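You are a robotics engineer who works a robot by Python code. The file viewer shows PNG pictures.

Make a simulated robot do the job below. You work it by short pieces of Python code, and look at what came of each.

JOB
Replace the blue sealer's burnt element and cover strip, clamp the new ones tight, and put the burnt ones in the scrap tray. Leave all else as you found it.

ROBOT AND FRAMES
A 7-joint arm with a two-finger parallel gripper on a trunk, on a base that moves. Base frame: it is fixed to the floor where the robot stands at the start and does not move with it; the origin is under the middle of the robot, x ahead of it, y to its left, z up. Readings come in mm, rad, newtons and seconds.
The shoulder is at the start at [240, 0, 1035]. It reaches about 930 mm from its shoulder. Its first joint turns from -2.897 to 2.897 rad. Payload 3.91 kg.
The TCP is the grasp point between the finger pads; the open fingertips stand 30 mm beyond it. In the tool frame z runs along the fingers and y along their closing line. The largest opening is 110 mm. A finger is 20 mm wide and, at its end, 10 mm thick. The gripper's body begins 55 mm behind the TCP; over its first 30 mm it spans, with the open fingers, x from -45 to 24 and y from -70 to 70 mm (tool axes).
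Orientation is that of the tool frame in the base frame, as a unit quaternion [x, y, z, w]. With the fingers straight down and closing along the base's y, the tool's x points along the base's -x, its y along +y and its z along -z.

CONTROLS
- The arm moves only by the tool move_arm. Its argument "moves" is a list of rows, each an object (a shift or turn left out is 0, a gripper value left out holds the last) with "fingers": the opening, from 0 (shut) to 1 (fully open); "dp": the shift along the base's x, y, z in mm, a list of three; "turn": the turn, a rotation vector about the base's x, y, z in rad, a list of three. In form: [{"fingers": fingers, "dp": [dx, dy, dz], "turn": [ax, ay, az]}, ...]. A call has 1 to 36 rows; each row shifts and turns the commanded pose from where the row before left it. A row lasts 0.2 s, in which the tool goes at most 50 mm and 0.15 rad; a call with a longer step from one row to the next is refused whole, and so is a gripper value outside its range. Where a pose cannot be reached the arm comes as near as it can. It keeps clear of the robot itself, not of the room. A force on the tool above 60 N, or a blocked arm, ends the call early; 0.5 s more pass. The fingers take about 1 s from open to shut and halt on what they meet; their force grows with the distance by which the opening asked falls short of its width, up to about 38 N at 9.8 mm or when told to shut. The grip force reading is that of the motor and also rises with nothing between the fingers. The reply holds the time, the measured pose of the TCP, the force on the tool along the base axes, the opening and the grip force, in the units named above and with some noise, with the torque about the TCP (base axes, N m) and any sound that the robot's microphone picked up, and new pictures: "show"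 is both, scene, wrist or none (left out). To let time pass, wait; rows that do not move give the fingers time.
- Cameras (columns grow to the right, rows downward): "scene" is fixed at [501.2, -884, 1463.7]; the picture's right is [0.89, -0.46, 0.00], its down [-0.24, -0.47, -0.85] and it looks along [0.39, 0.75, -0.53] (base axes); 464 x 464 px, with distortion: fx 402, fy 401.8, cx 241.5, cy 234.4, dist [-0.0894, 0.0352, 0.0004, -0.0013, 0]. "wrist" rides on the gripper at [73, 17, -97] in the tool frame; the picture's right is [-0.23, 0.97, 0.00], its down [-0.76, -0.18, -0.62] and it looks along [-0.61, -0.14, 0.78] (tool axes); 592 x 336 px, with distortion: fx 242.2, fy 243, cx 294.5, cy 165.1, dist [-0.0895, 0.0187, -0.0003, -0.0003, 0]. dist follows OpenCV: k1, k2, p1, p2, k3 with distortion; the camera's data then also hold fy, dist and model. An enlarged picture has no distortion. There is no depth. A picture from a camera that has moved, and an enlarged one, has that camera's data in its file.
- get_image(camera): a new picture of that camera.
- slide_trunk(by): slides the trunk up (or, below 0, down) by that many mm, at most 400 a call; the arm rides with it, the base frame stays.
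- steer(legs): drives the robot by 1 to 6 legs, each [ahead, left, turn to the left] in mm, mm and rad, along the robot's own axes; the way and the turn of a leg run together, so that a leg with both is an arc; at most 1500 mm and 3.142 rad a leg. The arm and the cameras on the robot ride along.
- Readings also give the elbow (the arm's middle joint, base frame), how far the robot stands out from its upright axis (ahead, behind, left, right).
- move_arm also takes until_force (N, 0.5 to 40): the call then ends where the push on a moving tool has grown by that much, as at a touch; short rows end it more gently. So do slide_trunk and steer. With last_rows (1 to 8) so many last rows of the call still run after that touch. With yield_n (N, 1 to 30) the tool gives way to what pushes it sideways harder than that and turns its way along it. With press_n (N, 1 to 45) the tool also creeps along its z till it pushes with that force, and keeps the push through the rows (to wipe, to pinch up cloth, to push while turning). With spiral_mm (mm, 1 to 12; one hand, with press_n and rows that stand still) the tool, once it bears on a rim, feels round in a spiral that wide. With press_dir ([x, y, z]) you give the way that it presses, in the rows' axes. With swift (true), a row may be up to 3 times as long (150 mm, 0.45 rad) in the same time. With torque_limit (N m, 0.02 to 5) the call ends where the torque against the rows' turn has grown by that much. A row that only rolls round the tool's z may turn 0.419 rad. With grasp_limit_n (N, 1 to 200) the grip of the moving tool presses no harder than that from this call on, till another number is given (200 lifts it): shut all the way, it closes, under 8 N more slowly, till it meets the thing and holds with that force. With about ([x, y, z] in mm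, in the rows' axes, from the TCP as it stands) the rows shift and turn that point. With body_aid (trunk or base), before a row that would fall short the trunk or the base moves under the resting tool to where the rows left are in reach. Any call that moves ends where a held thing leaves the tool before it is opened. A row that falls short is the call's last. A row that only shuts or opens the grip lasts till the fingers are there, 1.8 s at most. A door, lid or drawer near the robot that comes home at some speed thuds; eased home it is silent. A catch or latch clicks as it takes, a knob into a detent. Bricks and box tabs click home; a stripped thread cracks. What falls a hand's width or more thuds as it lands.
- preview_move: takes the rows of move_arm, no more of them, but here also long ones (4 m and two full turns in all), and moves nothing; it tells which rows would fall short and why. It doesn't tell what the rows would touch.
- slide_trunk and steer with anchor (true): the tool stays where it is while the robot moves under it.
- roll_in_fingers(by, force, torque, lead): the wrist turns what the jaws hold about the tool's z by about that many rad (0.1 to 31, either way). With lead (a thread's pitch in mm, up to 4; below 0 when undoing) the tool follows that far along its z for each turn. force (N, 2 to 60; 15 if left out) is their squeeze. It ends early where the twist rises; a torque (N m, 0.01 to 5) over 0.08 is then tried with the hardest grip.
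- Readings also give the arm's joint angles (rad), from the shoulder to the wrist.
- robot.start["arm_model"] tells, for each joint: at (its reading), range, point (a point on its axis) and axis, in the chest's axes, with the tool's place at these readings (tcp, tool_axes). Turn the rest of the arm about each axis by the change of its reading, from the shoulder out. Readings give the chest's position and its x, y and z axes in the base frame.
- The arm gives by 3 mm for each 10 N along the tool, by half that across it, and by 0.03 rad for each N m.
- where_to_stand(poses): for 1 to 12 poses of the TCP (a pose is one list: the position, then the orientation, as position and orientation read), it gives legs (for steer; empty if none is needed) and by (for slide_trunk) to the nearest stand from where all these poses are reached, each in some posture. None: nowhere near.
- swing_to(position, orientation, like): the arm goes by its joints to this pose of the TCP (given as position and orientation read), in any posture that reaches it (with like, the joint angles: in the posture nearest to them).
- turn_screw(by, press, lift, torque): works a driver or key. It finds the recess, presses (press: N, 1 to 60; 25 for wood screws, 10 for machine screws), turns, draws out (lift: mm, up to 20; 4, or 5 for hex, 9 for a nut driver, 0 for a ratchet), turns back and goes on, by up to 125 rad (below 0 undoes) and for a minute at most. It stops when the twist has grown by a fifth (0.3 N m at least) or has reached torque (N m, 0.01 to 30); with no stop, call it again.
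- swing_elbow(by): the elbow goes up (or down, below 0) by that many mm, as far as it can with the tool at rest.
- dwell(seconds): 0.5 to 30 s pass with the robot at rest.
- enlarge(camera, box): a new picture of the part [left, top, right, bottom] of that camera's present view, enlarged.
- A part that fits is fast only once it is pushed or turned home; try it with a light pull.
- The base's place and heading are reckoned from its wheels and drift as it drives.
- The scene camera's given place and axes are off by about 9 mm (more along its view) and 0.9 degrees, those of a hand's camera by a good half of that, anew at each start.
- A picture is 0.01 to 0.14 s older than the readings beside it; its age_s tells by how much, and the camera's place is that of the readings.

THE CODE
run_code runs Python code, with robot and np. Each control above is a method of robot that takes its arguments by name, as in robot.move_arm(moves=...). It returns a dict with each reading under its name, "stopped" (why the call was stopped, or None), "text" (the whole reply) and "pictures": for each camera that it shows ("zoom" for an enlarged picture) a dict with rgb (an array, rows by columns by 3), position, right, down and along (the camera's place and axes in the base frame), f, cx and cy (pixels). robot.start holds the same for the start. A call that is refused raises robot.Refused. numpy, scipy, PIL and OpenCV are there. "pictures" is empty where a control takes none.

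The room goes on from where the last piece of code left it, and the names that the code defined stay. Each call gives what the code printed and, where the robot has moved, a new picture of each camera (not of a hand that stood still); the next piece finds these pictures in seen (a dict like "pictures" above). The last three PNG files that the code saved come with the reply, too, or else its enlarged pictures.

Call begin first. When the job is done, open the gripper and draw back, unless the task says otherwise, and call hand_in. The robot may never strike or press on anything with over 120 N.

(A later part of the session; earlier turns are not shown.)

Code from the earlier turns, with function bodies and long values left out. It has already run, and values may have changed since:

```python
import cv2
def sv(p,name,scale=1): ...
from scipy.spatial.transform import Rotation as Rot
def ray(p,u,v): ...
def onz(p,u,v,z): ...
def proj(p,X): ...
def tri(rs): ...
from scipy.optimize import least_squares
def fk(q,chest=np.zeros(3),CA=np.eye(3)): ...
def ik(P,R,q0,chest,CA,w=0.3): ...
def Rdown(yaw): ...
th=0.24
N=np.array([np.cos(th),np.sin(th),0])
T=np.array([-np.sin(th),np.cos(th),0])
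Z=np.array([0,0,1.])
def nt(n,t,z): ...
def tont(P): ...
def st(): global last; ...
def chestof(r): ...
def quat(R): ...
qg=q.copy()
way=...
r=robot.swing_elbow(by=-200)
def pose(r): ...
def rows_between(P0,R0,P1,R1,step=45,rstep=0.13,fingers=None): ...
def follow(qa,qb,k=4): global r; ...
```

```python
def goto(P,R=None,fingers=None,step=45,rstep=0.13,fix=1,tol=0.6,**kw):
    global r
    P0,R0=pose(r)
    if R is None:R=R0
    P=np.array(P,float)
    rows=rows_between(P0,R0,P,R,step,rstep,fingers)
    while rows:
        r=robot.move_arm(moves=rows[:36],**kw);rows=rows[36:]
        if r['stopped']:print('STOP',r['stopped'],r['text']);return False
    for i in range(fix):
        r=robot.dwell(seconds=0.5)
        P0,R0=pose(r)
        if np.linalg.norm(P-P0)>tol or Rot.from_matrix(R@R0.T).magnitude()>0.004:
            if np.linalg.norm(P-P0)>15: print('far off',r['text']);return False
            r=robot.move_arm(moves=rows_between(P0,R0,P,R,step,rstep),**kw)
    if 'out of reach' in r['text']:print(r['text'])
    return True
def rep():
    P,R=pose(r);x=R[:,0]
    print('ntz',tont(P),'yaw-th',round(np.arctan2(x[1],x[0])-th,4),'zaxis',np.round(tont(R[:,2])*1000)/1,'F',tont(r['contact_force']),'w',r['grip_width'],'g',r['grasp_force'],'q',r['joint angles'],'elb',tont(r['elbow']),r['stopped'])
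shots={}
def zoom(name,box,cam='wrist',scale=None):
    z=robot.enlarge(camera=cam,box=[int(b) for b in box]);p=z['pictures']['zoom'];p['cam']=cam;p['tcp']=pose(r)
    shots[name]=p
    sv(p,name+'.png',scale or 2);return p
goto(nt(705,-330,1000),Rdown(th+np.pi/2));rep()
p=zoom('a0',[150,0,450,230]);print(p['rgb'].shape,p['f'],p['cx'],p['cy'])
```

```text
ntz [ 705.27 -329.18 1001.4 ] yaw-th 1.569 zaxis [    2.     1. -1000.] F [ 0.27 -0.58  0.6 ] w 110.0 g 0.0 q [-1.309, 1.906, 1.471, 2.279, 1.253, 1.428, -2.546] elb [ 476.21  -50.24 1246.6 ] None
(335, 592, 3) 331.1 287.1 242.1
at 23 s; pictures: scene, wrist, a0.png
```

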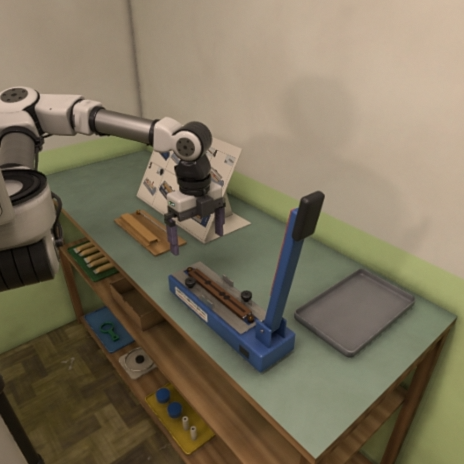

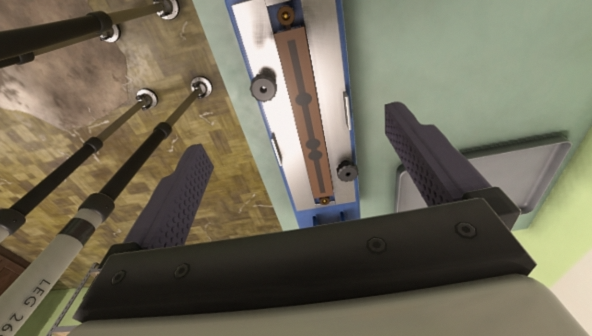

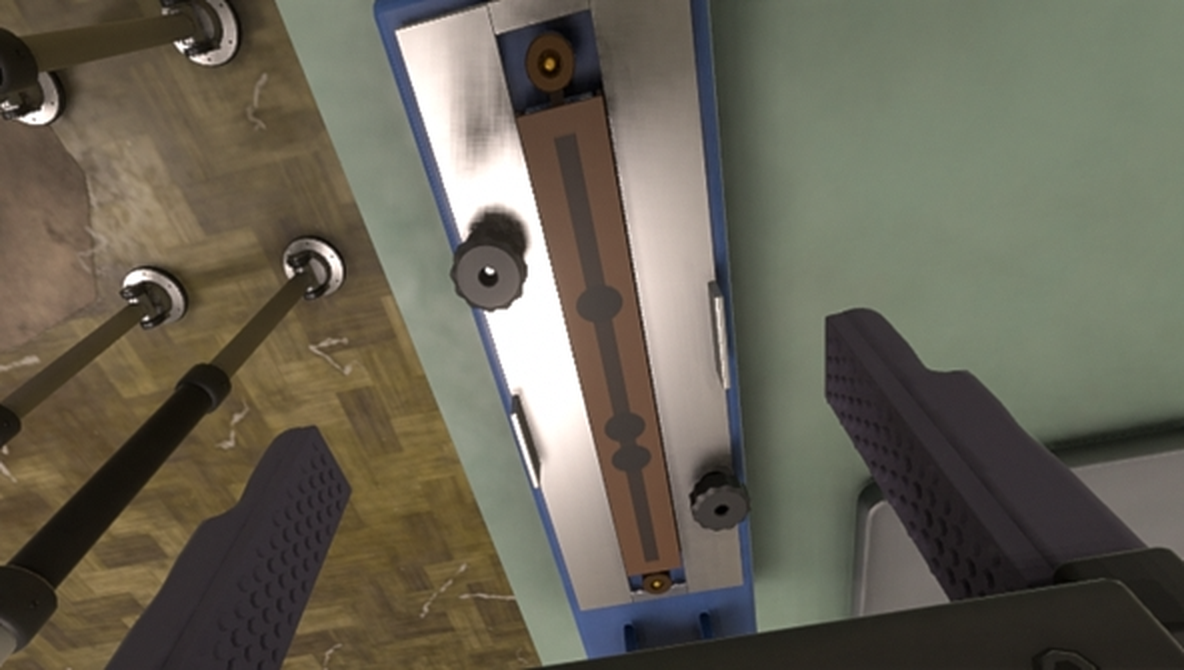

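```python
def camR(p):return np.c_[p['right'],p['down'],p['along']]
np.set_printoptions(precision=4)
for i in range(6):
    g=robot.get_image(camera='wrist');p=g['pictures']['wrist']
    print(g.get('position'),g.get('orientation'),p['position'],p['along'],p['right'])
print(g.keys())
for i in range(4):
    r=robot.dwell(seconds=0.5);print(r['position'],r['orientation'],r['contact_force'],r['ft_torque'])
np.set_printoptions(precision=2)
```

```text
None None [ 762.3  -77.4 1099. ] [ 0.0057 -0.6221 -0.7829] [ 0.9999  0.0097 -0.0003]
None None [ 762.3  -77.4 1099. ] [ 0.0057 -0.6221 -0.7829] [ 0.9999  0.0097 -0.0003]
None None [ 762.3  -77.4 1099. ] [ 0.0057 -0.6221 -0.7829] [ 0.9999  0.0097 -0.0003]
None None [ 762.3  -77.4 1099. ] [ 0.0057 -0.6221 -0.7829] [ 0.9999  0.0097 -0.0003]
None None [ 762.3  -77.4 1099. ] [ 0.0057 -0.6221 -0.7829] [ 0.9999  0.0097 -0.0003]
None None [ 762.3  -77.4 1099. ] [ 0.0057 -0.6221 -0.7829] [ 0.9999  0.0097 -0.0003]
dict_keys(['stopped', 'text', 'taken', 'pictures'])
[763.2, -151.9, 1001.4] [0.618, 0.786, 0.001, 0.0] [0.2, 0.4, 0.4] [0.0, -0.01, 0.02]
[763.2, -152.0, 1001.5] [0.618, 0.786, 0.001, 0.0] [0.0, 0.0, -0.6] [0.0, 0.0, 0.0]
[763.2, -152.0, 1001.5] [0.618, 0.786, 0.001, 0.0] [1.2, -0.4, -0.1] [0.0, 0.02, 0.0]
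[763.2, -152.0, 1001.4] [0.618, 0.786, 0.001, 0.0] [-0.4, -0.5, -0.2] [0.04, 0.0, 0.02]
at 25 s; pictures: scene, wrist
```

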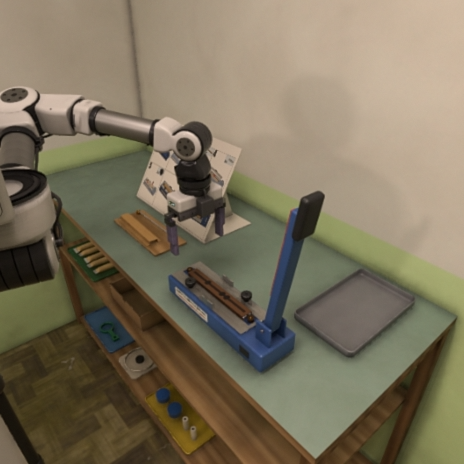

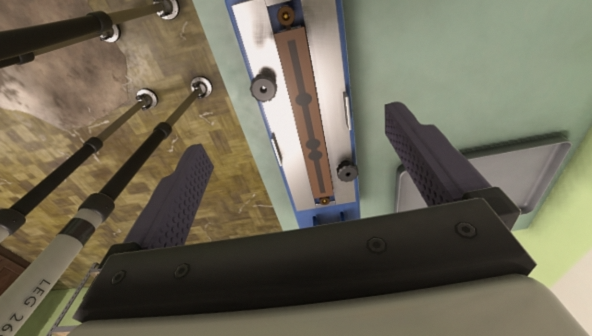

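```python
P0,R0=pose(r)
Rtc=R0.T@camR(p);ttc=R0.T@(p['position']-P0);print(Rtc,ttc)
WK={k:p[k] for k in ('f','fy','cx','cy','dist')}
def wcam(P,R):
    Rc=R@Rtc;return dict(position=P+R@ttc,right=Rc[:,0],down=Rc[:,1],along=Rc[:,2],**WK)
def zoom_at(name,X,half=50,scale=None):
    c=wcam(*pose(r));u,v=proj(c,X)[0]
    hw=half*592/336
    u=np.clip(u,hw,592-hw);v=np.clip(v,half,336-half)
    return zoom(name,[u-hw,v-half,u+hw,v+half],scale=scale)
a0=shots['a0']
for nm,(u,v) in dict(spot1=(599,303),spot3=(630,457),pinL=(549,64),pinR=(656,584),k1=(488,275),k2=(722,510)).items():
    print(nm,tont(onz(a0,u/2,v/2,875)))
goto(nt(705,-240,1000),Rdown(th+np.pi/2));rep()
p=zoom('a1',[150,60,450,230])
```

```text
[[-0.23 -0.76 -0.61]
 [ 0.97 -0.18 -0.14]
 [ 0.   -0.62  0.78]] [ 72.83  16.88 -97.48]
spot1 [ 708.65 -351.7   875.  ]
spot3 [ 707.38 -420.83  875.  ]
pinL [ 709.48 -277.92  875.  ]
pinR [ 706.13 -499.73  875.  ]
k1 [ 673.41 -333.02  875.  ]
k2 [ 742.13 -458.99  875.  ]
ntz [ 705.57 -239.58 1001.4 ] yaw-th 1.5718 zaxis [    1.    -4. -1000.] F [ 0.07 -0.12  0.3 ] w 110.0 g 0.2 q [-1.508, 1.869, 1.48, 2.213, 1.276, 1.461, -2.286] elb [ 410.76  -28.25 1235.  ] None
at 26 s; pictures: scene, wrist, a1.png
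```

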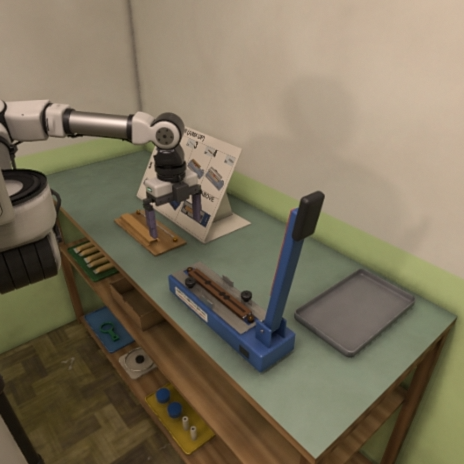

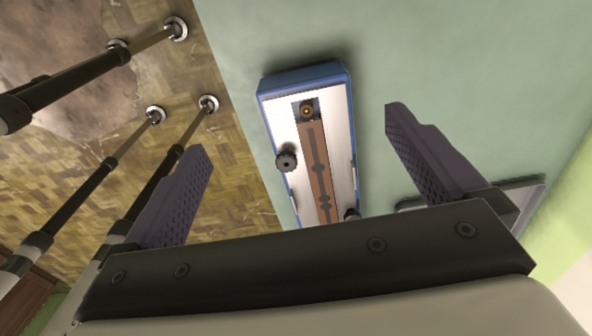

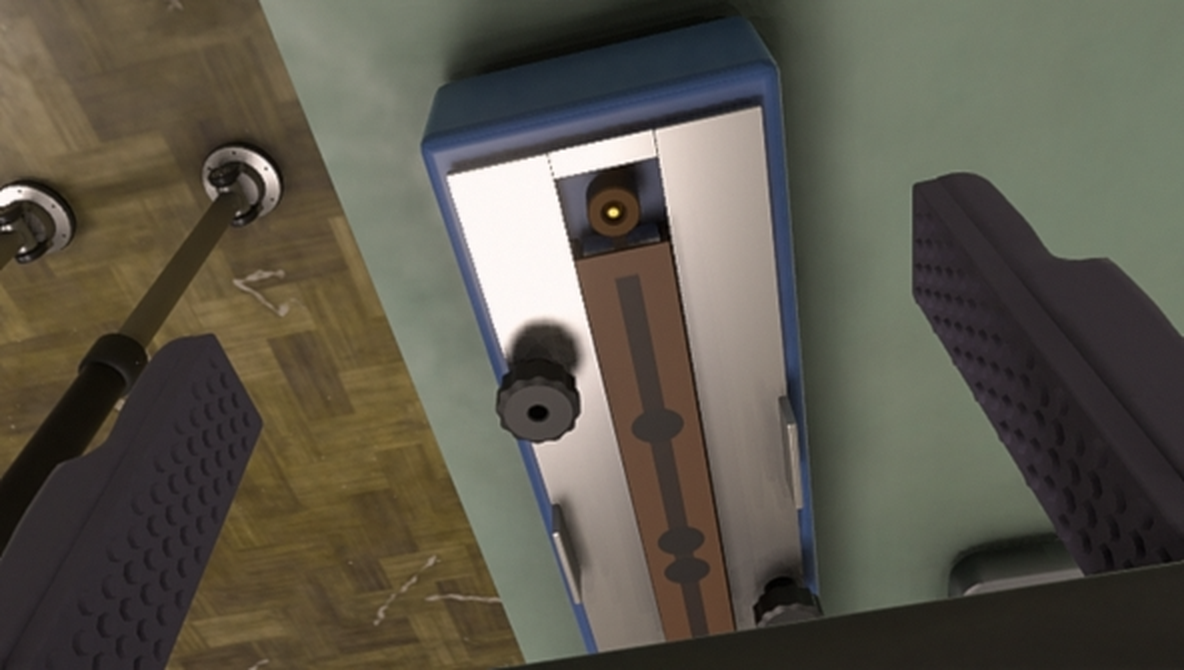

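```python
a1=shots['a1']
for nm,(u,v,u2,v2) in dict(spot1=(599,303,657,425),spot3=(630,457,687,570),pinL=(549,64,613,212),k1=(488,275,537,413),fc=(397,31,447,174)).items():
    X,e=tri([ray(a0,u/2,v/2),ray(a1,u2/2,v2/2)]);print(nm,tont(X),e)
C=tri([ray(a0,599/2,303/2),ray(a1,657/2,425/2)])[0]
views=[(np.pi/2,0,0,(0,10,110)),(np.pi/4,0,0,(0,0,110)),(0,0,0,(0,0,110)),(-np.pi/4,0,0,(0,0,110)),(-np.pi/2,0,0,(0,20,110))]
cal=[]
for i,(yw,_,_,o) in enumerate(views):
    goto(C+nt(*o),Rdown(th+yw));r=robot.dwell(seconds=0.5);rep()
    zoom_at(f'c{i}',C,half=70);cal.append(f'c{i}')
```

```text
spot1 [ 708.39 -352.7   872.66] [0.11902749159208682, 0.1190274915921298]
spot3 [ 707.5  -420.82  875.  ] [0.11950324738092061, 0.11950324738083565]
pinL [ 709.03 -278.52  868.76] [0.09632976564971844, 0.09632976564983381]
k1 [ 675.14 -329.67  884.86] [0.40291415414166004, 0.40291415414168436]
fc [ 666.38 -260.89  860.52] [0.28143302375997564, 0.28143302376017487]
ntz [ 708.61 -342.87  981.  ] yaw-th 1.5718 zaxis [   -5.     6. -1000.] F [0.07 0.29 0.  ] w 110.0 g 0.1 q [-1.248, 1.89, 1.536, 2.281, 1.302, 1.398, -2.597] elb [ 496.36  -59.18 1239.7 ] None
ntz [ 708.66 -352.76  982.2 ] yaw-th 0.7822 zaxis [    2.     1. -1000.] F [ 0.63  0.05 -0.5 ] w 110.0 g 0.0 q [-1.227, 1.817, 1.491, 2.285, 1.335, 1.471, -1.85] elb [ 506.6  -55.2 1212.1] None
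ntz [ 710.1  -354.45  981.6 ] yaw-th 0.0005 zaxis [   -5.     7. -1000.] F [-0.19 -0.36  0.9 ] w 110.0 g 0.0 q [-1.21, 1.74, 1.464, 2.278, 1.372, 1.548, -1.089] elb [ 515.24  -51.86 1191.3 ] None
ntz [ 707.05 -351.34  981.5 ] yaw-th -0.7848 zaxis [   -0.    -4. -1000.] F [ 0.7   0.34 -0.3 ] w 110.0 g 0.0 q [-1.216, 1.682, 1.436, 2.288, 1.396, 1.595, -0.307] elb [ 512.09  -47.07 1170.8 ] None
ntz [ 709.14 -331.46  983.5 ] yaw-th -1.5726 zaxis [   -0.    -3. -1000.] F [-0.68  0.58 -0.3 ] w 110.0 g 0.1 q [-1.258, 1.635, 1.382, 2.274, 1.396, 1.669, 0.529] elb [ 498.31  -41.54 1145.7 ] None
at 42 s; pictures: scene, wrist, c2.png, c3.png, c4.png
```

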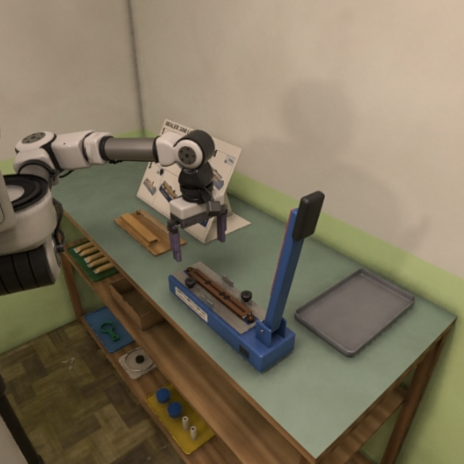

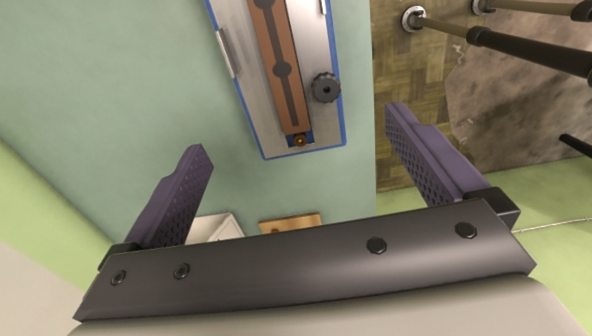

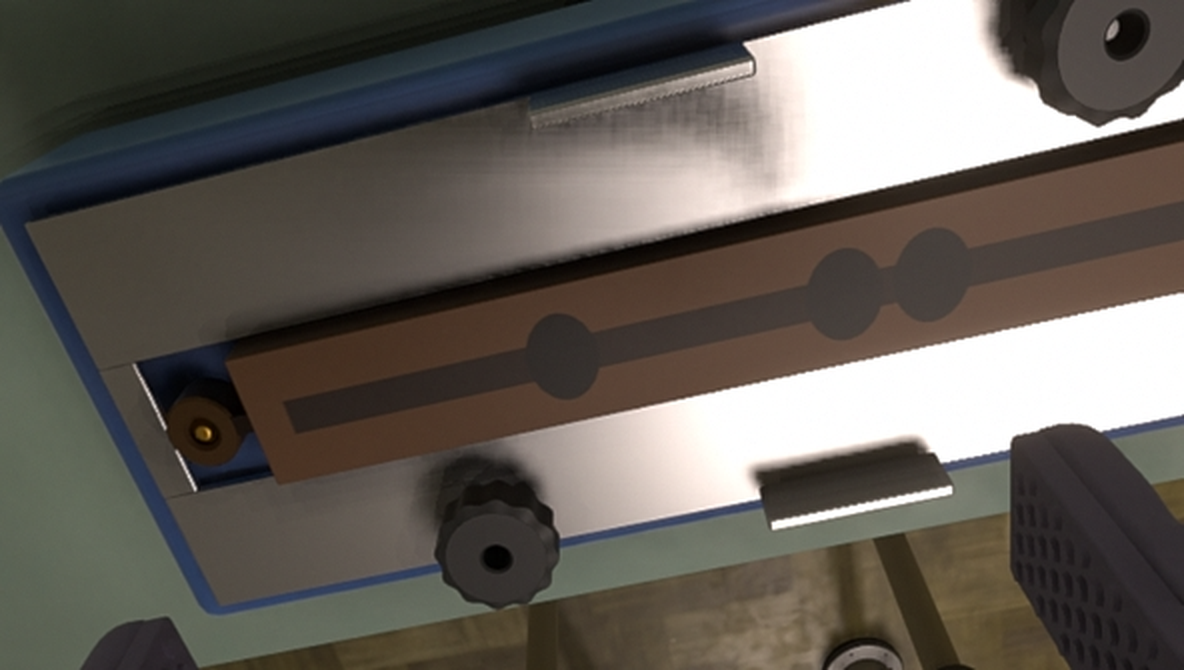

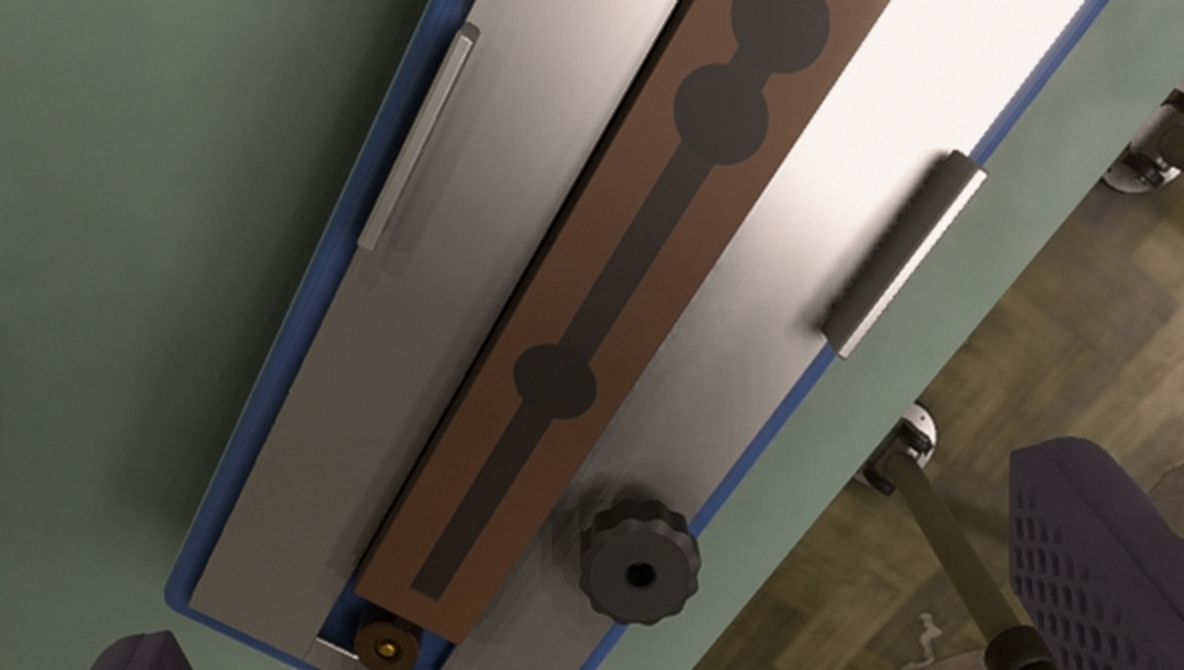

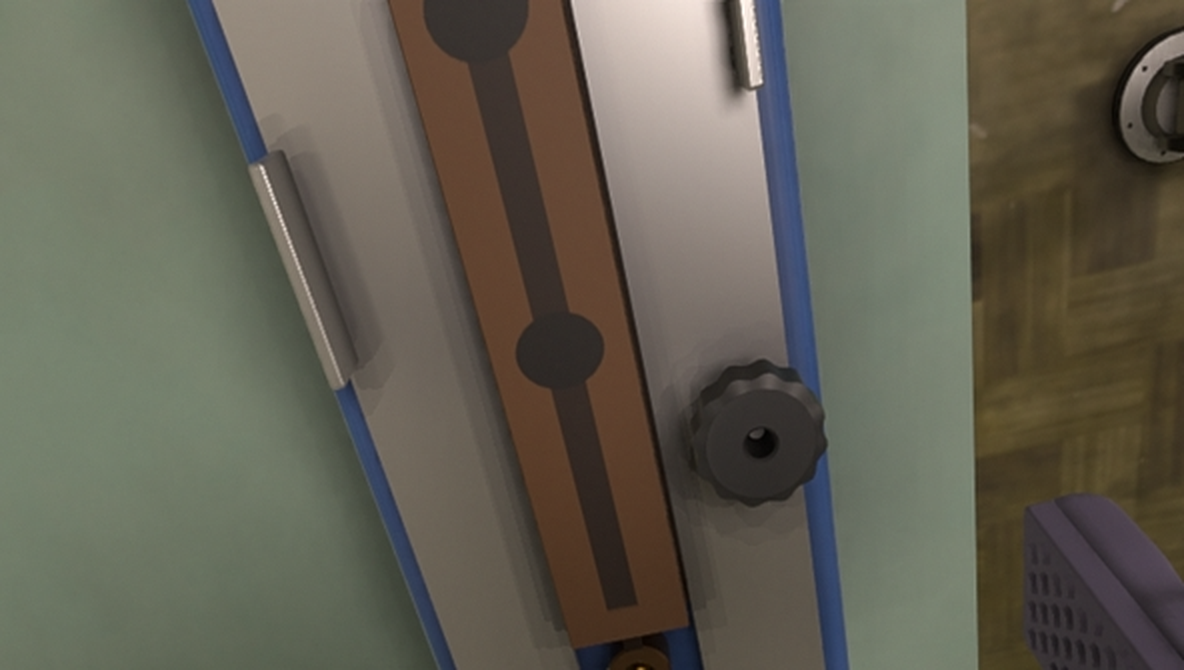

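```python
def rv(v):return Rot.from_rotvec(v).as_matrix()
views=[(0,rv(T*0.35),(15,0,110)),(0,rv(-T*0.3),(-15,0,110)),(np.pi/4,np.eye(3),(0,0,170)),(np.pi/2,rv(N*0.35),(0,0,110)),(np.pi/2,rv(-N*0.4),(0,0,120)),(np.pi/2,rv(T*0.3),(-20,0,120)),(np.pi/2,np.eye(3),(0,10,70))]
for i,(yw,Rt,o) in enumerate(views):
    ok=goto(C+nt(*o),Rt@Rdown(th+yw),fix=0);r=robot.dwell(seconds=0.7);rep()
    if not ok:break
    zoom_at(f'd{i}',C,half=70);cal.append(f'd{i}')
```

```text
ntz [ 723.25 -351.18  983.1 ] yaw-th 0.0011 zaxis [-345.    4. -939.] F [-0.7   0.07 -0.3 ] w 110.0 g 0.0 q [-1.065, 1.831, 1.58, 2.004, 1.056, 1.667, -0.934] elb [ 553.04  -83.76 1208.2 ] None
ntz [ 694.67 -353.15  981.7 ] yaw-th 0.0021 zaxis [ 294.   -5. -956.] F [ 0.1  -0.02  0.1 ] w 110.0 g 0.0 q [-1.367, 1.861, 1.459, 2.513, 1.592, 1.283, -1.22] elb [ 458.23  -39.14 1228.4 ] None
ntz [ 709.16 -355.35 1042.  ] yaw-th 0.7839 zaxis [    2.     1. -1000.] F [-0.22  0.78 -0.1 ] w 110.0 g 0.0 q [-1.244, 1.92, 1.363, 2.238, 1.173, 1.511, -1.815] elb [ 493.82  -60.72 1251.4 ] None
ntz [ 707.17 -351.26  982.2 ] yaw-th 1.5732 zaxis [   2.  342. -940.] F [0.14 0.58 0.7 ] w 110.0 g 0.0 q [-1.025, 1.974, 1.604, 2.283, 1.396, 1.618, -2.81] elb [ 554.68 -106.5  1267.1 ] None
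ntz [ 707.86 -352.67  994.3 ] yaw-th 1.5681 zaxis [  -1. -387. -922.] F [-0.43 -0.92  0.2 ] w 110.0 g 0.1 q [-1.395, 1.597, 1.414, 2.25, 1.196, 1.374, -2.431] elb [ 453.02  -24.69 1141.1 ] None
ntz [ 689.79 -353.29  992.2 ] yaw-th 1.5735 zaxis [-300.   -2. -954.] F [-0.12  0.34  0.5 ] w 110.0 g 0.1 q [-1.143, 1.822, 1.532, 2.147, 1.08, 1.63, -2.576] elb [ 528.57  -68.51 1216.7 ] None
ntz [ 708.47 -343.45  941.2 ] yaw-th 1.5718 zaxis [   -1.     4. -1000.] F [-0.22 -0.46 -0.6 ] w 110.0 g 0.0 q [-1.236, 1.78, 1.592, 2.299, 1.428, 1.421, -2.634] elb [ 503.51  -49.3  1195.6 ] None
at 59 s; pictures: scene, wrist, d4.png, d5.png, d6.png
```

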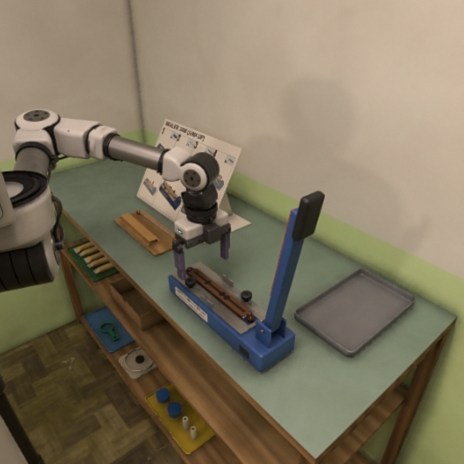

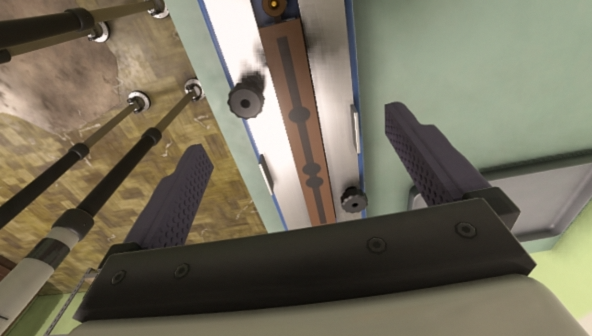

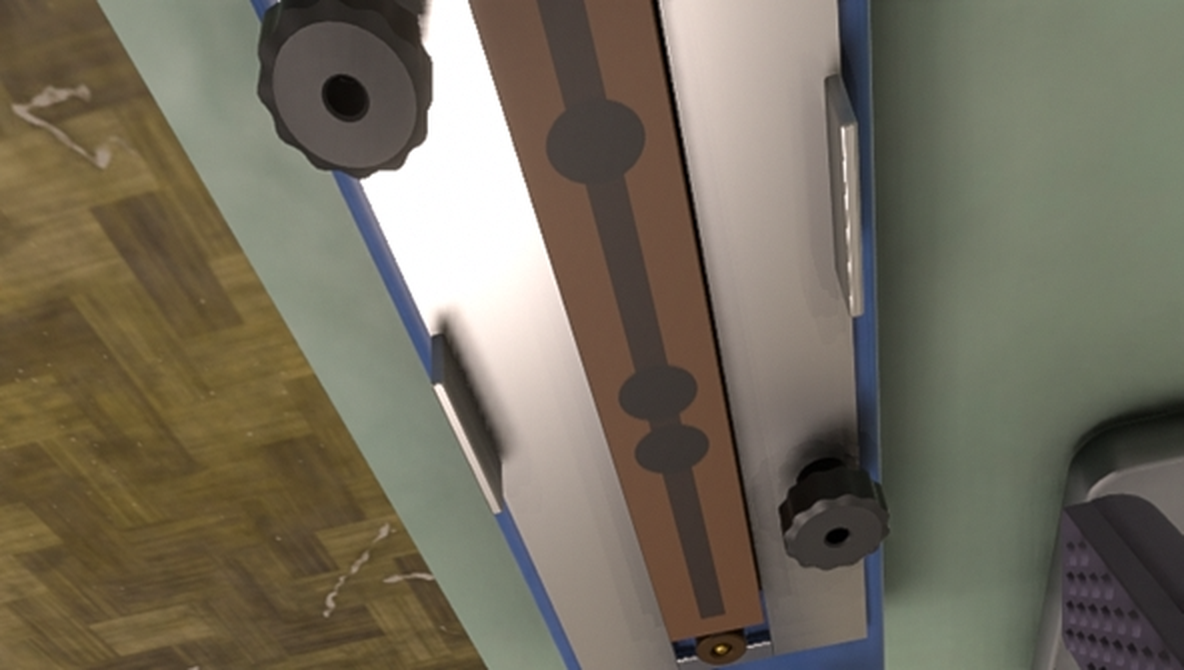

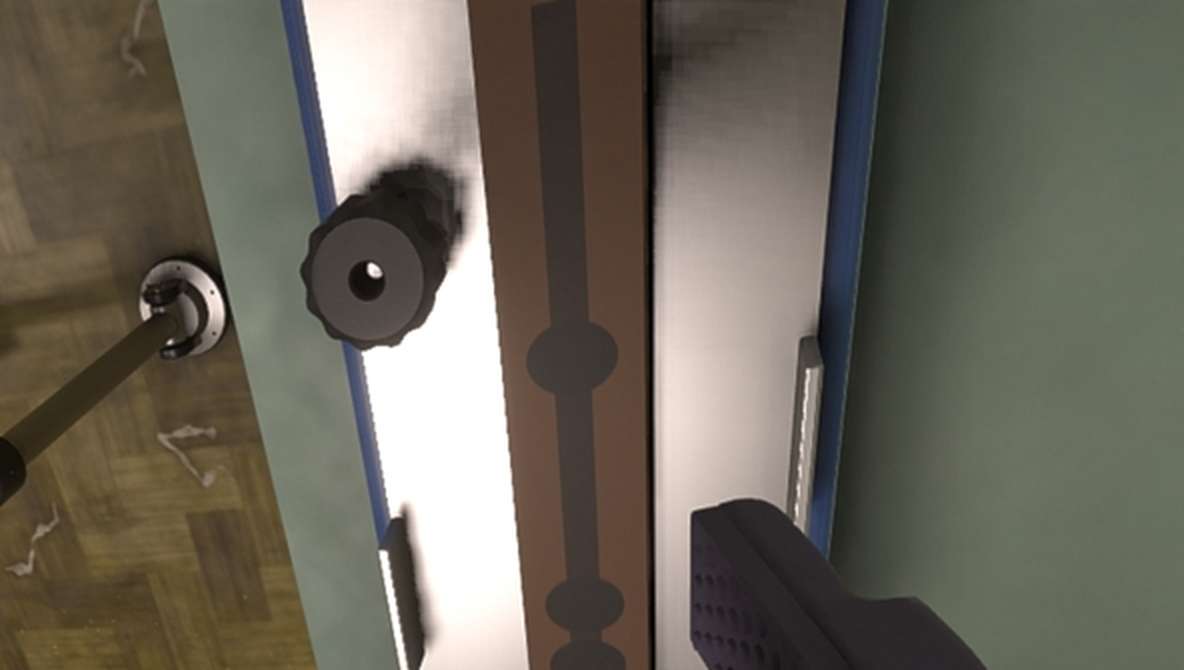

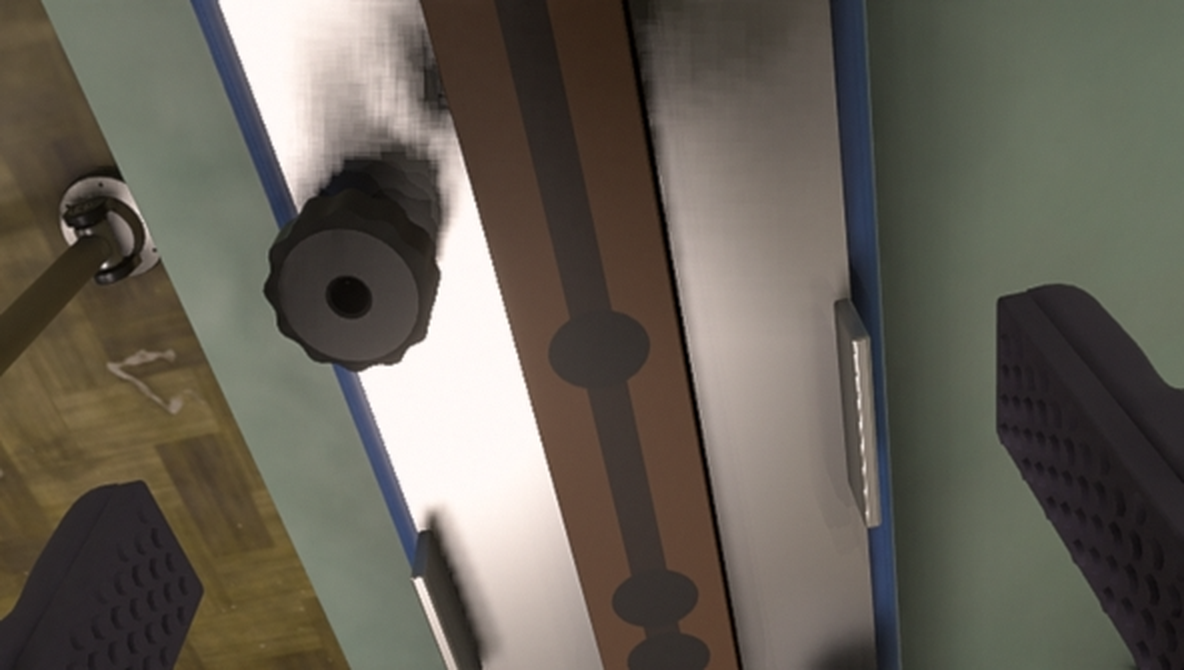

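```python
def rectify(p,c,hn,ht,res=0.2):
    # image: columns = +n, rows = -t ; c=(n,t,z)
    ns=np.arange(-hn,hn+1e-6,res);ts=np.arange(ht,-ht-1e-6,-res)
    NN,TT=np.meshgrid(ns+c[0],ts+c[1])
    X=NN.reshape(-1,1)*N+TT.reshape(-1,1)*T+c[2]*Z
    uv=proj(p,X).astype(np.float32).reshape(NN.shape+(2,))
    im=cv2.remap(p['rgb'],uv[...,0],uv[...,1],cv2.INTER_CUBIC,borderValue=(255,0,255))
    return im,ns+c[0],ts+c[1]
def findcircle(p,c,rad,kind,search=9,res=0.15):
    h=search+rad+3
    im,ns,ts=rectify(p,c,h,h,res)
    f=im.astype(np.float32)
    g=(f[...,0]-f[...,2])/(f.sum(2)+20) if kind=='chroma' else np.log(f.sum(2)+30)*(1 if kind=='dark' else -1)
    k=int((rad+1.2)/res)+2
    yy,xx=np.mgrid[-k:k+1,-k:k+1]*res;rr=np.hypot(xx,yy)
    ker=((rr-rad)*np.exp(-((rr-rad)/0.5)**2/2)).astype(np.float32)
    ker[ker>0]/=ker[ker>0].sum();ker[ker<0]/=-ker[ker<0].sum()
    s=cv2.filter2D(g,-1,ker)
    m=int((rad+3)/res);s2=np.full_like(s,-9);s2[m:-m,m:-m]=s[m:-m,m:-m]
    i,j=np.unravel_index(s2.argmax(),s.shape)
    di=0.5*(s[i-1,j]-s[i+1,j])/(s[i-1,j]-2*s[i,j]+s[i+1,j]);dj=0.5*(s[i,j-1]-s[i,j+1])/(s[i,j-1]-2*s[i,j]+s[i,j+1])
    X=nt(ns[j]+dj*res,ts[i]-di*res,c[2])
    rim=proj(p,[X+nt(a*rad*1.1,b*rad*1.1,0) for a,b in ((1,0),(-1,0),(0,1),(0,-1))])
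    H,W=p['rgb'].shape[:2]
    ok=(rim>0).all() and (rim[:,0]<W).all() and (rim[:,1]<H).all()
    return X,float(s[i,j]),ok
feat=dict(s1=((708.4,-352.7,873),7,'chroma',9),s2=((707.7,-406.5,873),7,'chroma',6),s3=((707.5,-421.5,873),7,'chroma',6),k1=((675,-329.7,885),2.9,'dark',8),k2=((742,-452,885),2.9,'dark',9))
obs=[];tiles=[]
for nm in cal:
    p=shots[nm];row=[]
    for fn,(c,rad,kind,se) in feat.items():
        X,s,ok=findcircle(p,c,rad,kind,se)
        im,ns,ts=rectify(p,c,15,15,0.25);x=tont(X)
        cv2.circle(im,(int((x[0]-ns[0])/.25),int((ts[0]-x[1])/.25)),int(rad/.25),(0,255,0) if ok else (255,0,0),1);row.append(im)
        if ok:obs.append((nm,fn,proj(p,X)[0],s));print(nm,fn,x,round(s,3))
    tiles.append(np.vstack(row))
sv(np.hstack(tiles),'t.png')
```

```text
c0 s1 [ 709.51 -352.42  873.  ] 0.035
c0 s2 [ 708.48 -406.41  873.  ] 0.037
c0 s3 [ 708.25 -422.59  873.  ] 0.04
c0 k1 [ 675.02 -330.38  885.  ] 0.635
code20:21: RuntimeWarning: invalid value encountered in scalar divide
  di=0.5*(s[i-1,j]-s[i+1,j])/(s[i-1,j]-2*s[i,j]+s[i+1,j]);dj=0.5*(s[i,j-1]-s[i,j+1])/(s[i,j-1]-2*s[i,j]+s[i,j+1])
Traceback (most recent call last):
  File "code20", line 34, in <module>
    cv2.circle(im,(int((x[0]-ns[0])/.25),int((ts[0]-x[1])/.25)),int(rad/.25),(0,255,0) if ok else (255,0,0),1);row.append(im)
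                   ~~~^^^^^^^^^^^^^^^^^^
ValueError: cannot convert float NaN to integer
at 59 s; pictures: none, as the robot has not moved
```

```python
def inside(p,X,m=12):
    u,v=proj(p,X)[0];H,W=p['rgb'].shape[:2];return m<u<W-m and m<v<H-m
obs=[];tiles=[]
for nm in cal:
    p=shots[nm];row=[]
    for fn,(c,rad,kind,se) in feat.items():
        im,ns,ts=rectify(p,c,15,15,0.25)
        if inside(p,nt(*c),22):
            X,s,ok=findcircle(p,c,rad,kind,se);x=tont(X)
            if np.isfinite(x).all():
                cv2.circle(im,(int((x[0]-ns[0])/.25),int((ts[0]-x[1])/.25)),int(rad/.25),(0,255,0) if ok else (255,0,0),1)
                if ok:obs.append((nm,fn,proj(p,X)[0],s));print(nm,fn,x,round(s,3))
        row.append(im)
    tiles.append(np.vstack(row))
sv(np.hstack(tiles),'t.png')
```

```text
c0 s1 [ 709.51 -352.42  873.  ] 0.035
c0 s2 [ 708.48 -406.41  873.  ] 0.037
c0 k1 [ 675.02 -330.38  885.  ] 0.635
c1 s1 [ 708.17 -349.26  873.  ] 0.033
c1 s2 [ 707.37 -402.71  873.  ] 0.029
c1 s3 [ 707.15 -418.59  873.  ] 0.03
c1 k1 [ 674.25 -327.1   885.  ] 0.961
c1 k2 [ 746.94 -451.72  885.  ] 0.312
c2 s1 [ 709.5  -344.69  873.  ] 0.042
c2 s2 [ 707.18 -410.16  873.  ] 0.016
c2 s3 [ 709.33 -419.28  873.  ] 0.021
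c2 k1 [ 675.8  -322.83  885.  ] 1.335
c3 s1 [ 713.35 -343.96  873.  ] 0.056
c3 k1 [ 679.71 -322.54  885.  ] 1.093
c4 s1 [ 716.95 -345.92  873.  ] 0.061
c4 k1 [ 683.   -324.72  885.  ] 0.647
d0 s1 [ 709.55 -345.95  873.  ] 0.04
d0 s2 [ 709.16 -400.03  873.  ] 0.029
d0 s3 [ 706.95 -415.9   873.  ] 0.03
d0 k1 [ 675.65 -323.67  885.  ] 1.366
d1 s1 [ 708.54 -343.84  873.  ] 0.051
d1 s2 [ 709.   -412.73  873.  ] 0.035
d1 s3 [ 708.91 -403.97  873.  ] 0.014
d1 k1 [ 675.32 -322.5   885.  ] 0.582
d2 s1 [ 706.61 -348.77  873.  ] 0.03
d2 s2 [ 706.65 -402.57  873.  ] 0.026
d2 s3 [ 706.54 -418.56  873.  ] 0.027
d2 k1 [ 672.91 -326.55  885.  ] 0.68
d2 k2 [ 739.74 -445.87  885.  ] 1.278
d3 s1 [ 710.85 -354.    873.  ] 0.038
d3 s2 [ 710.46 -407.63  873.  ] 0.034
d3 k1 [ 675.38 -322.4   885.  ] 0.44
d4 s1 [ 709.3  -353.82  873.  ] 0.037
d4 s2 [ 707.85 -408.25  873.  ] 0.041
d4 s3 [ 707.17 -424.65  873.  ] 0.041
d4 k1 [ 674.92 -330.29  885.  ] 1.034
d4 k2 [ 740.24 -451.72  885.  ] 1.213
d5 s1 [ 711.34 -354.05  873.  ] 0.035
d5 s2 [ 710.77 -408.01  873.  ] 0.034
d5 k1 [ 676.63 -332.12  885.  ] 0.603
d6 s1 [ 710.09 -350.49  873.  ] 0.04
d6 s2 [ 709.16 -404.41  873.  ] 0.043
d6 k1 [ 676.45 -327.83  885.  ] 0.852
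at 59 s; pictures: t.png
```

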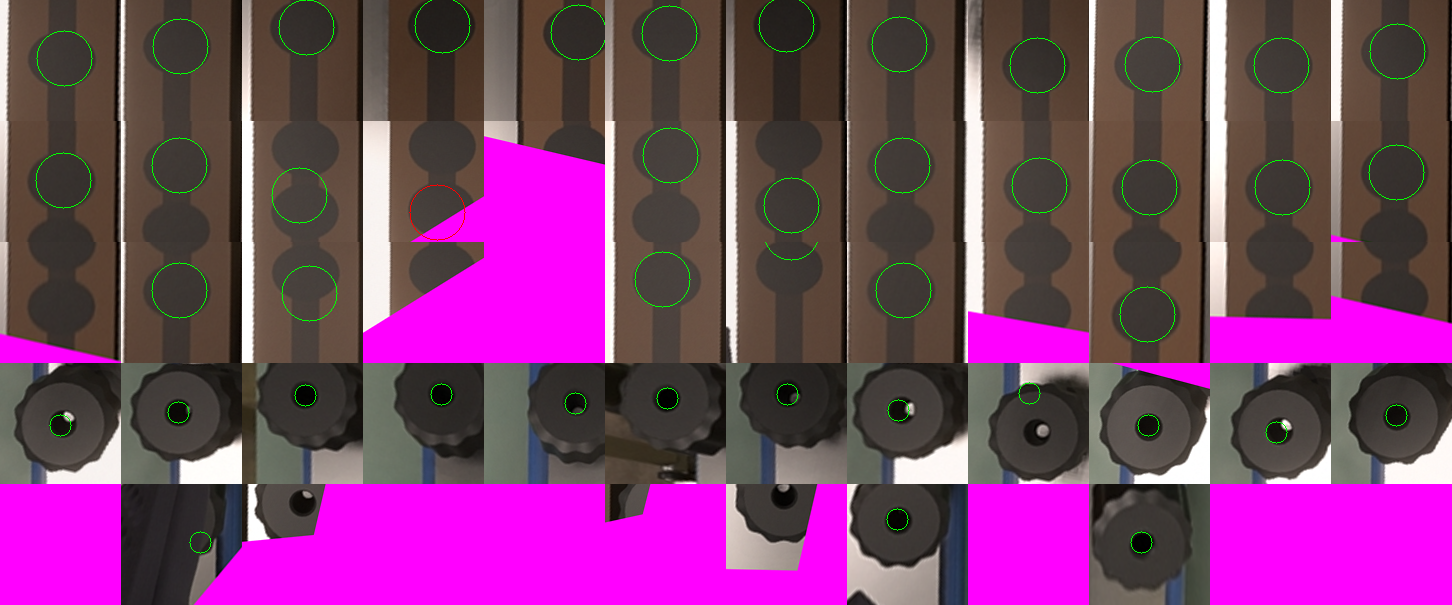

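```python
def corr(p,x):
    q=dict(p);Rc=camR(p);Rn=Rc@rv(x[:3]);q['position']=np.array(p['position'])+Rc@x[3:6]
    q['right'],q['down'],q['along']=Rn.T;return q
def solve(obs,feat,x0):
    names=list(feat)
    def f(x):
        res=[]
        for nm,fn,uv,s in obs:
            X=x[6+3*names.index(fn):][:3];c=corr(shots[nm],x)
            res+=list((proj(c,X)[0]-uv)/c['f']*np.linalg.norm(X-c['position']))
        return np.r_[res,x[:3]/0.01*0.1,x[3:6]/5*0.1]
    s=least_squares(f,np.r_[x0,np.concatenate([nt(*feat[k][0]) for k in names])],loss='soft_l1',f_scale=0.2,x_scale=np.r_[[.005]*3,[1]*(3+3*len(names))])
    return s.x[:6],{k:tont(s.x[6+3*i:9+3*i]) for i,k in enumerate(names)},s.fun[:-6].reshape(-1,2),s
HE,F,res,s=solve(obs,feat,np.zeros(6));print(HE*[1000,1000,1000,1,1,1],F)
def findell(p,c,ra,rb,kind,search=2.5,res=0.1,w=0.4):
    h=search+max(ra,rb)+3
    im,ns,ts=rectify(p,c,h,h,res);f=im.astype(np.float32)
    g=(f[...,0]-f[...,2])/(f.sum(2)+20) if kind=='chroma' else np.log(f.sum(2)+30)*(1 if kind=='dark' else -1)
    k=int((max(ra,rb)+1.5)/res)
    yy,xx=np.mgrid[-k:k+1,-k:k+1]*res;d=(np.hypot(xx/ra,yy/rb)-1)*(ra+rb)/2
    ker=(d*np.exp(-(d/w)**2/2)).astype(np.float32);ker[ker>0]/=ker[ker>0].sum();ker[ker<0]/=-ker[ker<0].sum()
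    s=cv2.filter2D(g,-1,ker);m=int((max(ra,rb)+3)/res);s2=np.full_like(s,-9);s2[m:-m,m:-m]=s[m:-m,m:-m]
    i,j=np.unravel_index(s2.argmax(),s.shape)
    return nt(ns[j],ts[i],c[2]),float(s[i,j])
for it in range(2):
    obs=[]
    for nm in cal:
        p=corr(shots[nm],HE)
        for fn,c in F.items():
            ra,rb,kind=(8.4,7,'chroma') if fn[0]=='s' else (3.1,3.1,'dark')
            if all(inside(p,nt(*c)+nt(a*ra,b*rb,0),3) for a,b in ((1,0),(-1,0),(0,1),(0,-1))) and (nm,fn) not in [('c1','k2')]:
                X,sc=findell(p,c,ra,rb,kind);obs.append((nm,fn,proj(p,X)[0],sc))
    HE,F,res,s=solve(obs,{k:(v,) for k,v in F.items()},HE);print(HE*[1000,1000,1000,1,1,1],F,np.sqrt((res**2).mean()))
for o,e in zip(obs,res):print(o[0],o[1],round(o[3],3),e)
print(np.sqrt(np.diag(np.linalg.inv(s.jac.T@s.jac)))[:9]*0.2*np.r_[[1000]*3,[1]*6])
```

```text
[15.54 14.12  3.04 -0.01 -0.28  0.23] {'s1': array([ 713.22, -349.45,  874.97]), 's2': array([ 712.71, -403.48,  873.06]), 's3': array([ 712.38, -418.55,  874.8 ]), 'k1': array([ 679.11, -327.69,  884.98]), 'k2': array([ 745.96, -446.45,  885.28])}
[ 2.7   8.1   0.27  1.5  -4.19 -2.37] {'s1': array([ 712.7 , -349.36,  870.5 ]), 's2': array([ 712.33, -403.54,  870.52]), 's3': array([ 712.25, -419.21,  870.74]), 'k1': array([ 678.71, -327.22,  881.2 ]), 'k2': array([ 746.13, -444.2 ,  886.28])} 0.8497952628798338
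[ 3.29  8.39  0.82  1.4  -4.03 -2.67] {'s1': array([ 712.68, -349.44,  869.99]), 's2': array([ 712.33, -403.61,  870.31]), 's3': array([ 712.31, -419.32,  870.65]), 'k1': array([ 678.64, -327.18,  880.85]), 'k2': array([ 746.46, -446.12,  884.08])} 0.8487496031846214
c0 s1 0.046 [-0.16  0.69]
c0 s2 0.045 [0.02 0.46]
c0 s3 0.045 [0.07 0.02]
c0 k1 0.521 [0.1  0.48]
c1 s1 0.042 [-0.28  0.11]
c1 s2 0.037 [-0.08  0.17]
c1 s3 0.038 [-0.26  0.03]
c1 k1 0.903 [-0.22  0.23]
c2 s1 0.055 [ 0.62 -0.23]
c2 s2 0.042 [ 0.72 -0.08]
c2 s3 0.04 [0.32 0.1 ]
c2 k1 1.129 [ 0.61 -0.28]
c2 k2 0.734 [-0.03  0.55]
c3 s1 0.065 [-0.07  0.09]
c3 s2 0.059 [-0.08  0.33]
c3 k1 0.878 [-0.14  0.12]
c4 s1 0.069 [-0.25  0.49]
c4 k1 0.597 [0.05 0.97]
d0 s1 0.054 [-0.86 -0.29]
d0 s2 0.045 [-0.77 -0.18]
d0 s3 0.044 [-1.22  0.05]
d0 k1 1.098 [-0.73 -0.61]
d1 s1 0.057 [ 1.51 -0.42]
d1 s2 0.046 [ 1.81 -0.17]
d1 s3 0.045 [ 1.66 -0.19]
d1 k1 0.558 [1.22 0.05]
d1 k2 0.737 [ 1.84 -0.73]
d2 s1 0.036 [0.02 0.33]
d2 s2 0.03 [0.03 0.11]
d2 s3 0.031 [-0.05  0.14]
d2 k1 0.587 [0.34 0.14]
d2 k2 1.138 [-0.35  0.09]
d3 s1 0.047 [-1.9  -0.22]
d3 s2 0.042 [-2.03 -0.56]
d3 k1 0.4 [-2.17 -0.08]
d4 s1 0.053 [ 0.21 -0.97]
d4 s2 0.051 [ 0.67 -1.12]
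d4 s3 0.047 [ 0.69 -1.19]
d4 k1 0.996 [ 0.15 -0.35]
d4 k2 0.825 [ 1.48 -0.55]
d5 s1 0.046 [-1.91 -0.03]
d5 s2 0.043 [-1.81 -0.17]
d5 k1 0.498 [-1.63 -0.49]
d6 s1 0.053 [0.02 2.14]
d6 s2 0.053 [0.15 1.75]
d6 k1 0.82 [0.18 2.46]
[3.02 2.16 2.4  0.45 0.68 1.14 0.11 0.13 0.91]
at 59 s; pictures: none, as the robot has not moved
```

```python
def meas(name,keys=('s1','s2')):
    p=corr(zoom_at(name,nt(*F['s1'])*0.5+0.5*nt(*F['s2']),half=60),HE)
    return [tont(findell(p,F[k],8.4,7,'chroma',search=4)[0])-F[k] for k in keys]
def mv(d,n=None,**kw):
    global r
    d=nt(*d);n=n or int(np.ceil(np.linalg.norm(d)/20))
    r=robot.move_arm(moves=[{'dp':(d/n).tolist()}]*n,**kw);return r
goto(nt(710,-350,970),Rdown(th+np.pi/2),fix=0);r=robot.dwell(seconds=0.5)
def pr(tag):
    P,R=pose(r);m=meas('tmp');print(tag,tont(P),tont(R[:,2])[:2]*1000,'chest',tont(r['chest position']),'img',m[0][:2],m[1][:2],r['joint angles'])
pr('init')
for d in [(30,0,0),(-30,0,0),(0,30,0),(0,-30,0),(0,0,30),(0,0,-20),(0,0,30)]:
    mv(d);mv(-np.array(d));r=robot.dwell(seconds=0.5);pr(d)
r=robot.dwell(seconds=3);pr('wait')
```

```text
init [ 709.09 -351.01  970.9 ] [ 4.04 -1.91] chest [ 251.93 -367.21 1122.8 ] img [ 0.6 -0.4] [ 0.5 -0.8] [-1.232, 1.812, 1.517, 2.292, 1.356, 1.447, -2.637]
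(30, 0, 0) [ 709.59 -350.62  970.7 ] [ 4.04 -1.91] chest [ 250.84 -367.05 1122.6 ] img [1.1 0.3] [1.  0.2] [-1.234, 1.805, 1.515, 2.293, 1.361, 1.454, -2.639]
(-30, 0, 0) [ 708.23 -349.88  971.3 ] [ 4.04 -1.91] chest [ 250.84 -367.05 1122.6 ] img [1.2 0.4] [1.  0.2] [-1.234, 1.812, 1.517, 2.292, 1.358, 1.447, -2.635]
(0, 30, 0) [ 709.43 -347.49  970.  ] [ 4.04 -1.91] chest [ 250.99 -366.88 1123.1 ] img [1.2 0. ] [ 1.  -0.1] [-1.236, 1.805, 1.515, 2.29, 1.363, 1.456, -2.632]
(0, -30, 0) [ 709.51 -348.44  970.1 ] [ 4.04 -1.91] chest [ 251.08 -366.9  1123.1 ] img [1.2 0. ] [ 1.  -0.2] [-1.236, 1.81, 1.518, 2.29, 1.36, 1.449, -2.632]
(0, 0, 30) [ 707.88 -347.53  971.6 ] [ 4.04 -1.91] chest [ 250.99 -366.88 1123.1 ] img [ 0.8 -0. ] [ 0.7 -0.2] [-1.239, 1.819, 1.517, 2.292, 1.353, 1.443, -2.63]
(0, 0, -20) [ 709.73 -347.98  970.8 ] [ 5.28 -3.48] chest [ 250.84 -367.46 1125.4 ] img [ 1.4 -0.2] [ 1.4 -0.6] [-1.234, 1.801, 1.518, 2.288, 1.367, 1.454, -2.632]
(0, 0, 30) [ 710.85 -349.69  971.  ] [ 5.28 -3.48] chest [ 250.75 -367.43 1125.5 ] img [-0.4  0.4] [-0.6  0.1] [-1.234, 1.808, 1.522, 2.29, 1.363, 1.447, -2.634]
wait [ 710.75 -349.67  971.1 ] [ 5.28 -3.48] chest [ 250.75 -367.43 1125.5 ] img [-0.4  0.4] [-0.6  0.1] [-1.234, 1.808, 1.522, 2.29, 1.363, 1.447, -2.634]
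at 77 s; pictures: scene, wrist, tmp.png
```

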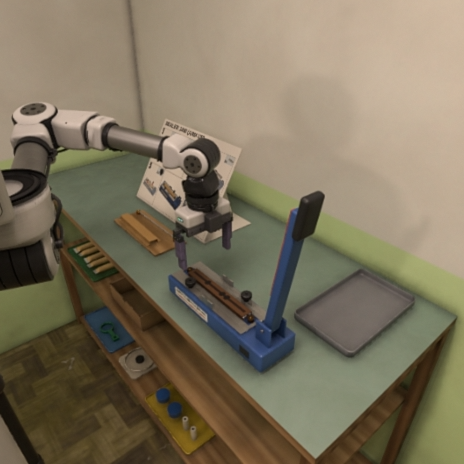

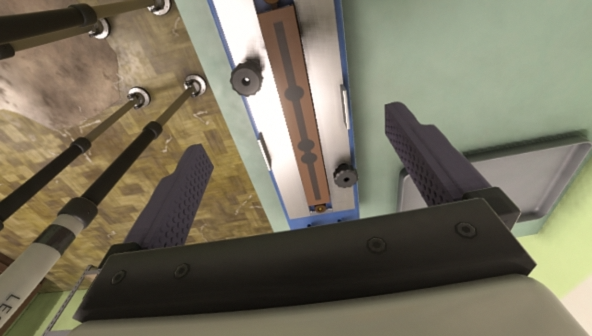

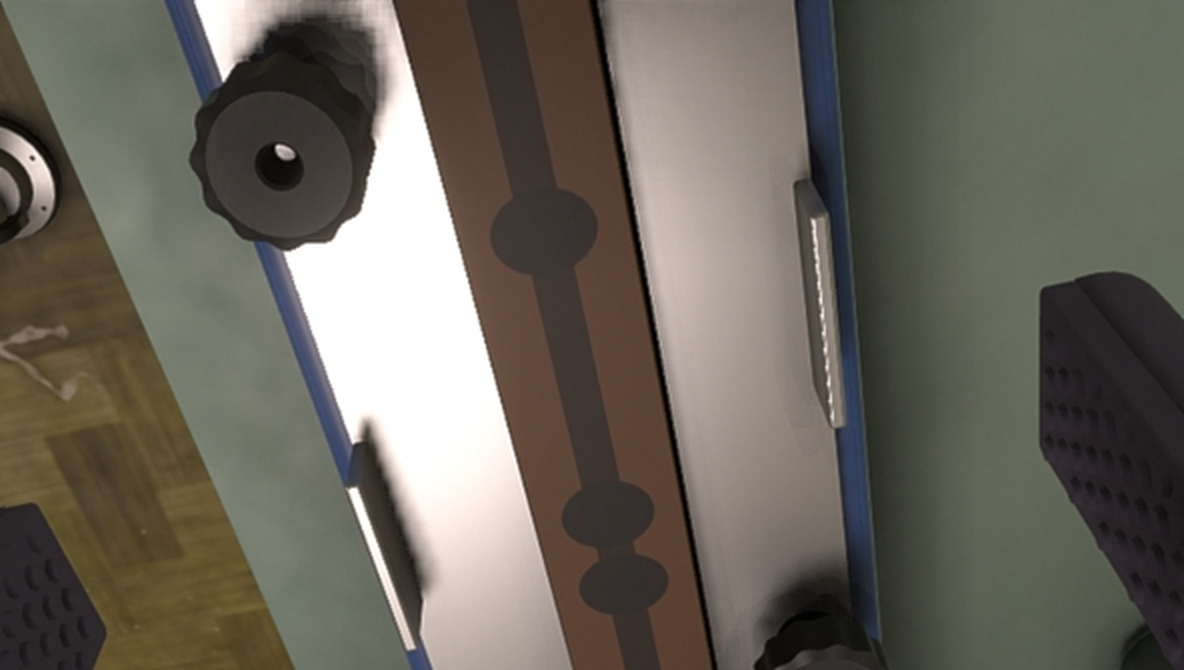

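```python
def grip(w,n=1,**kw):
    global r
    r=robot.move_arm(moves=[{'fingers':float(np.clip(w/110,0,1))}]*n,**kw);return r
goto(nt(790,-290,960),Rdown(th+np.pi/2),fix=0)
for w in (70,30,0):
    grip(w,2);r=robot.dwell(seconds=0.6);P,R=pose(r);print(r['grip_width'],r['grasp_force'])
    zoom_at(f'f{w}',P+R@np.array([0,0,25]),half=56)
```

```text
70.0 0.1
29.9 0.1
0.0 29.2
at 84 s; pictures: scene, wrist, f70.png, f30.png, f0.png
```

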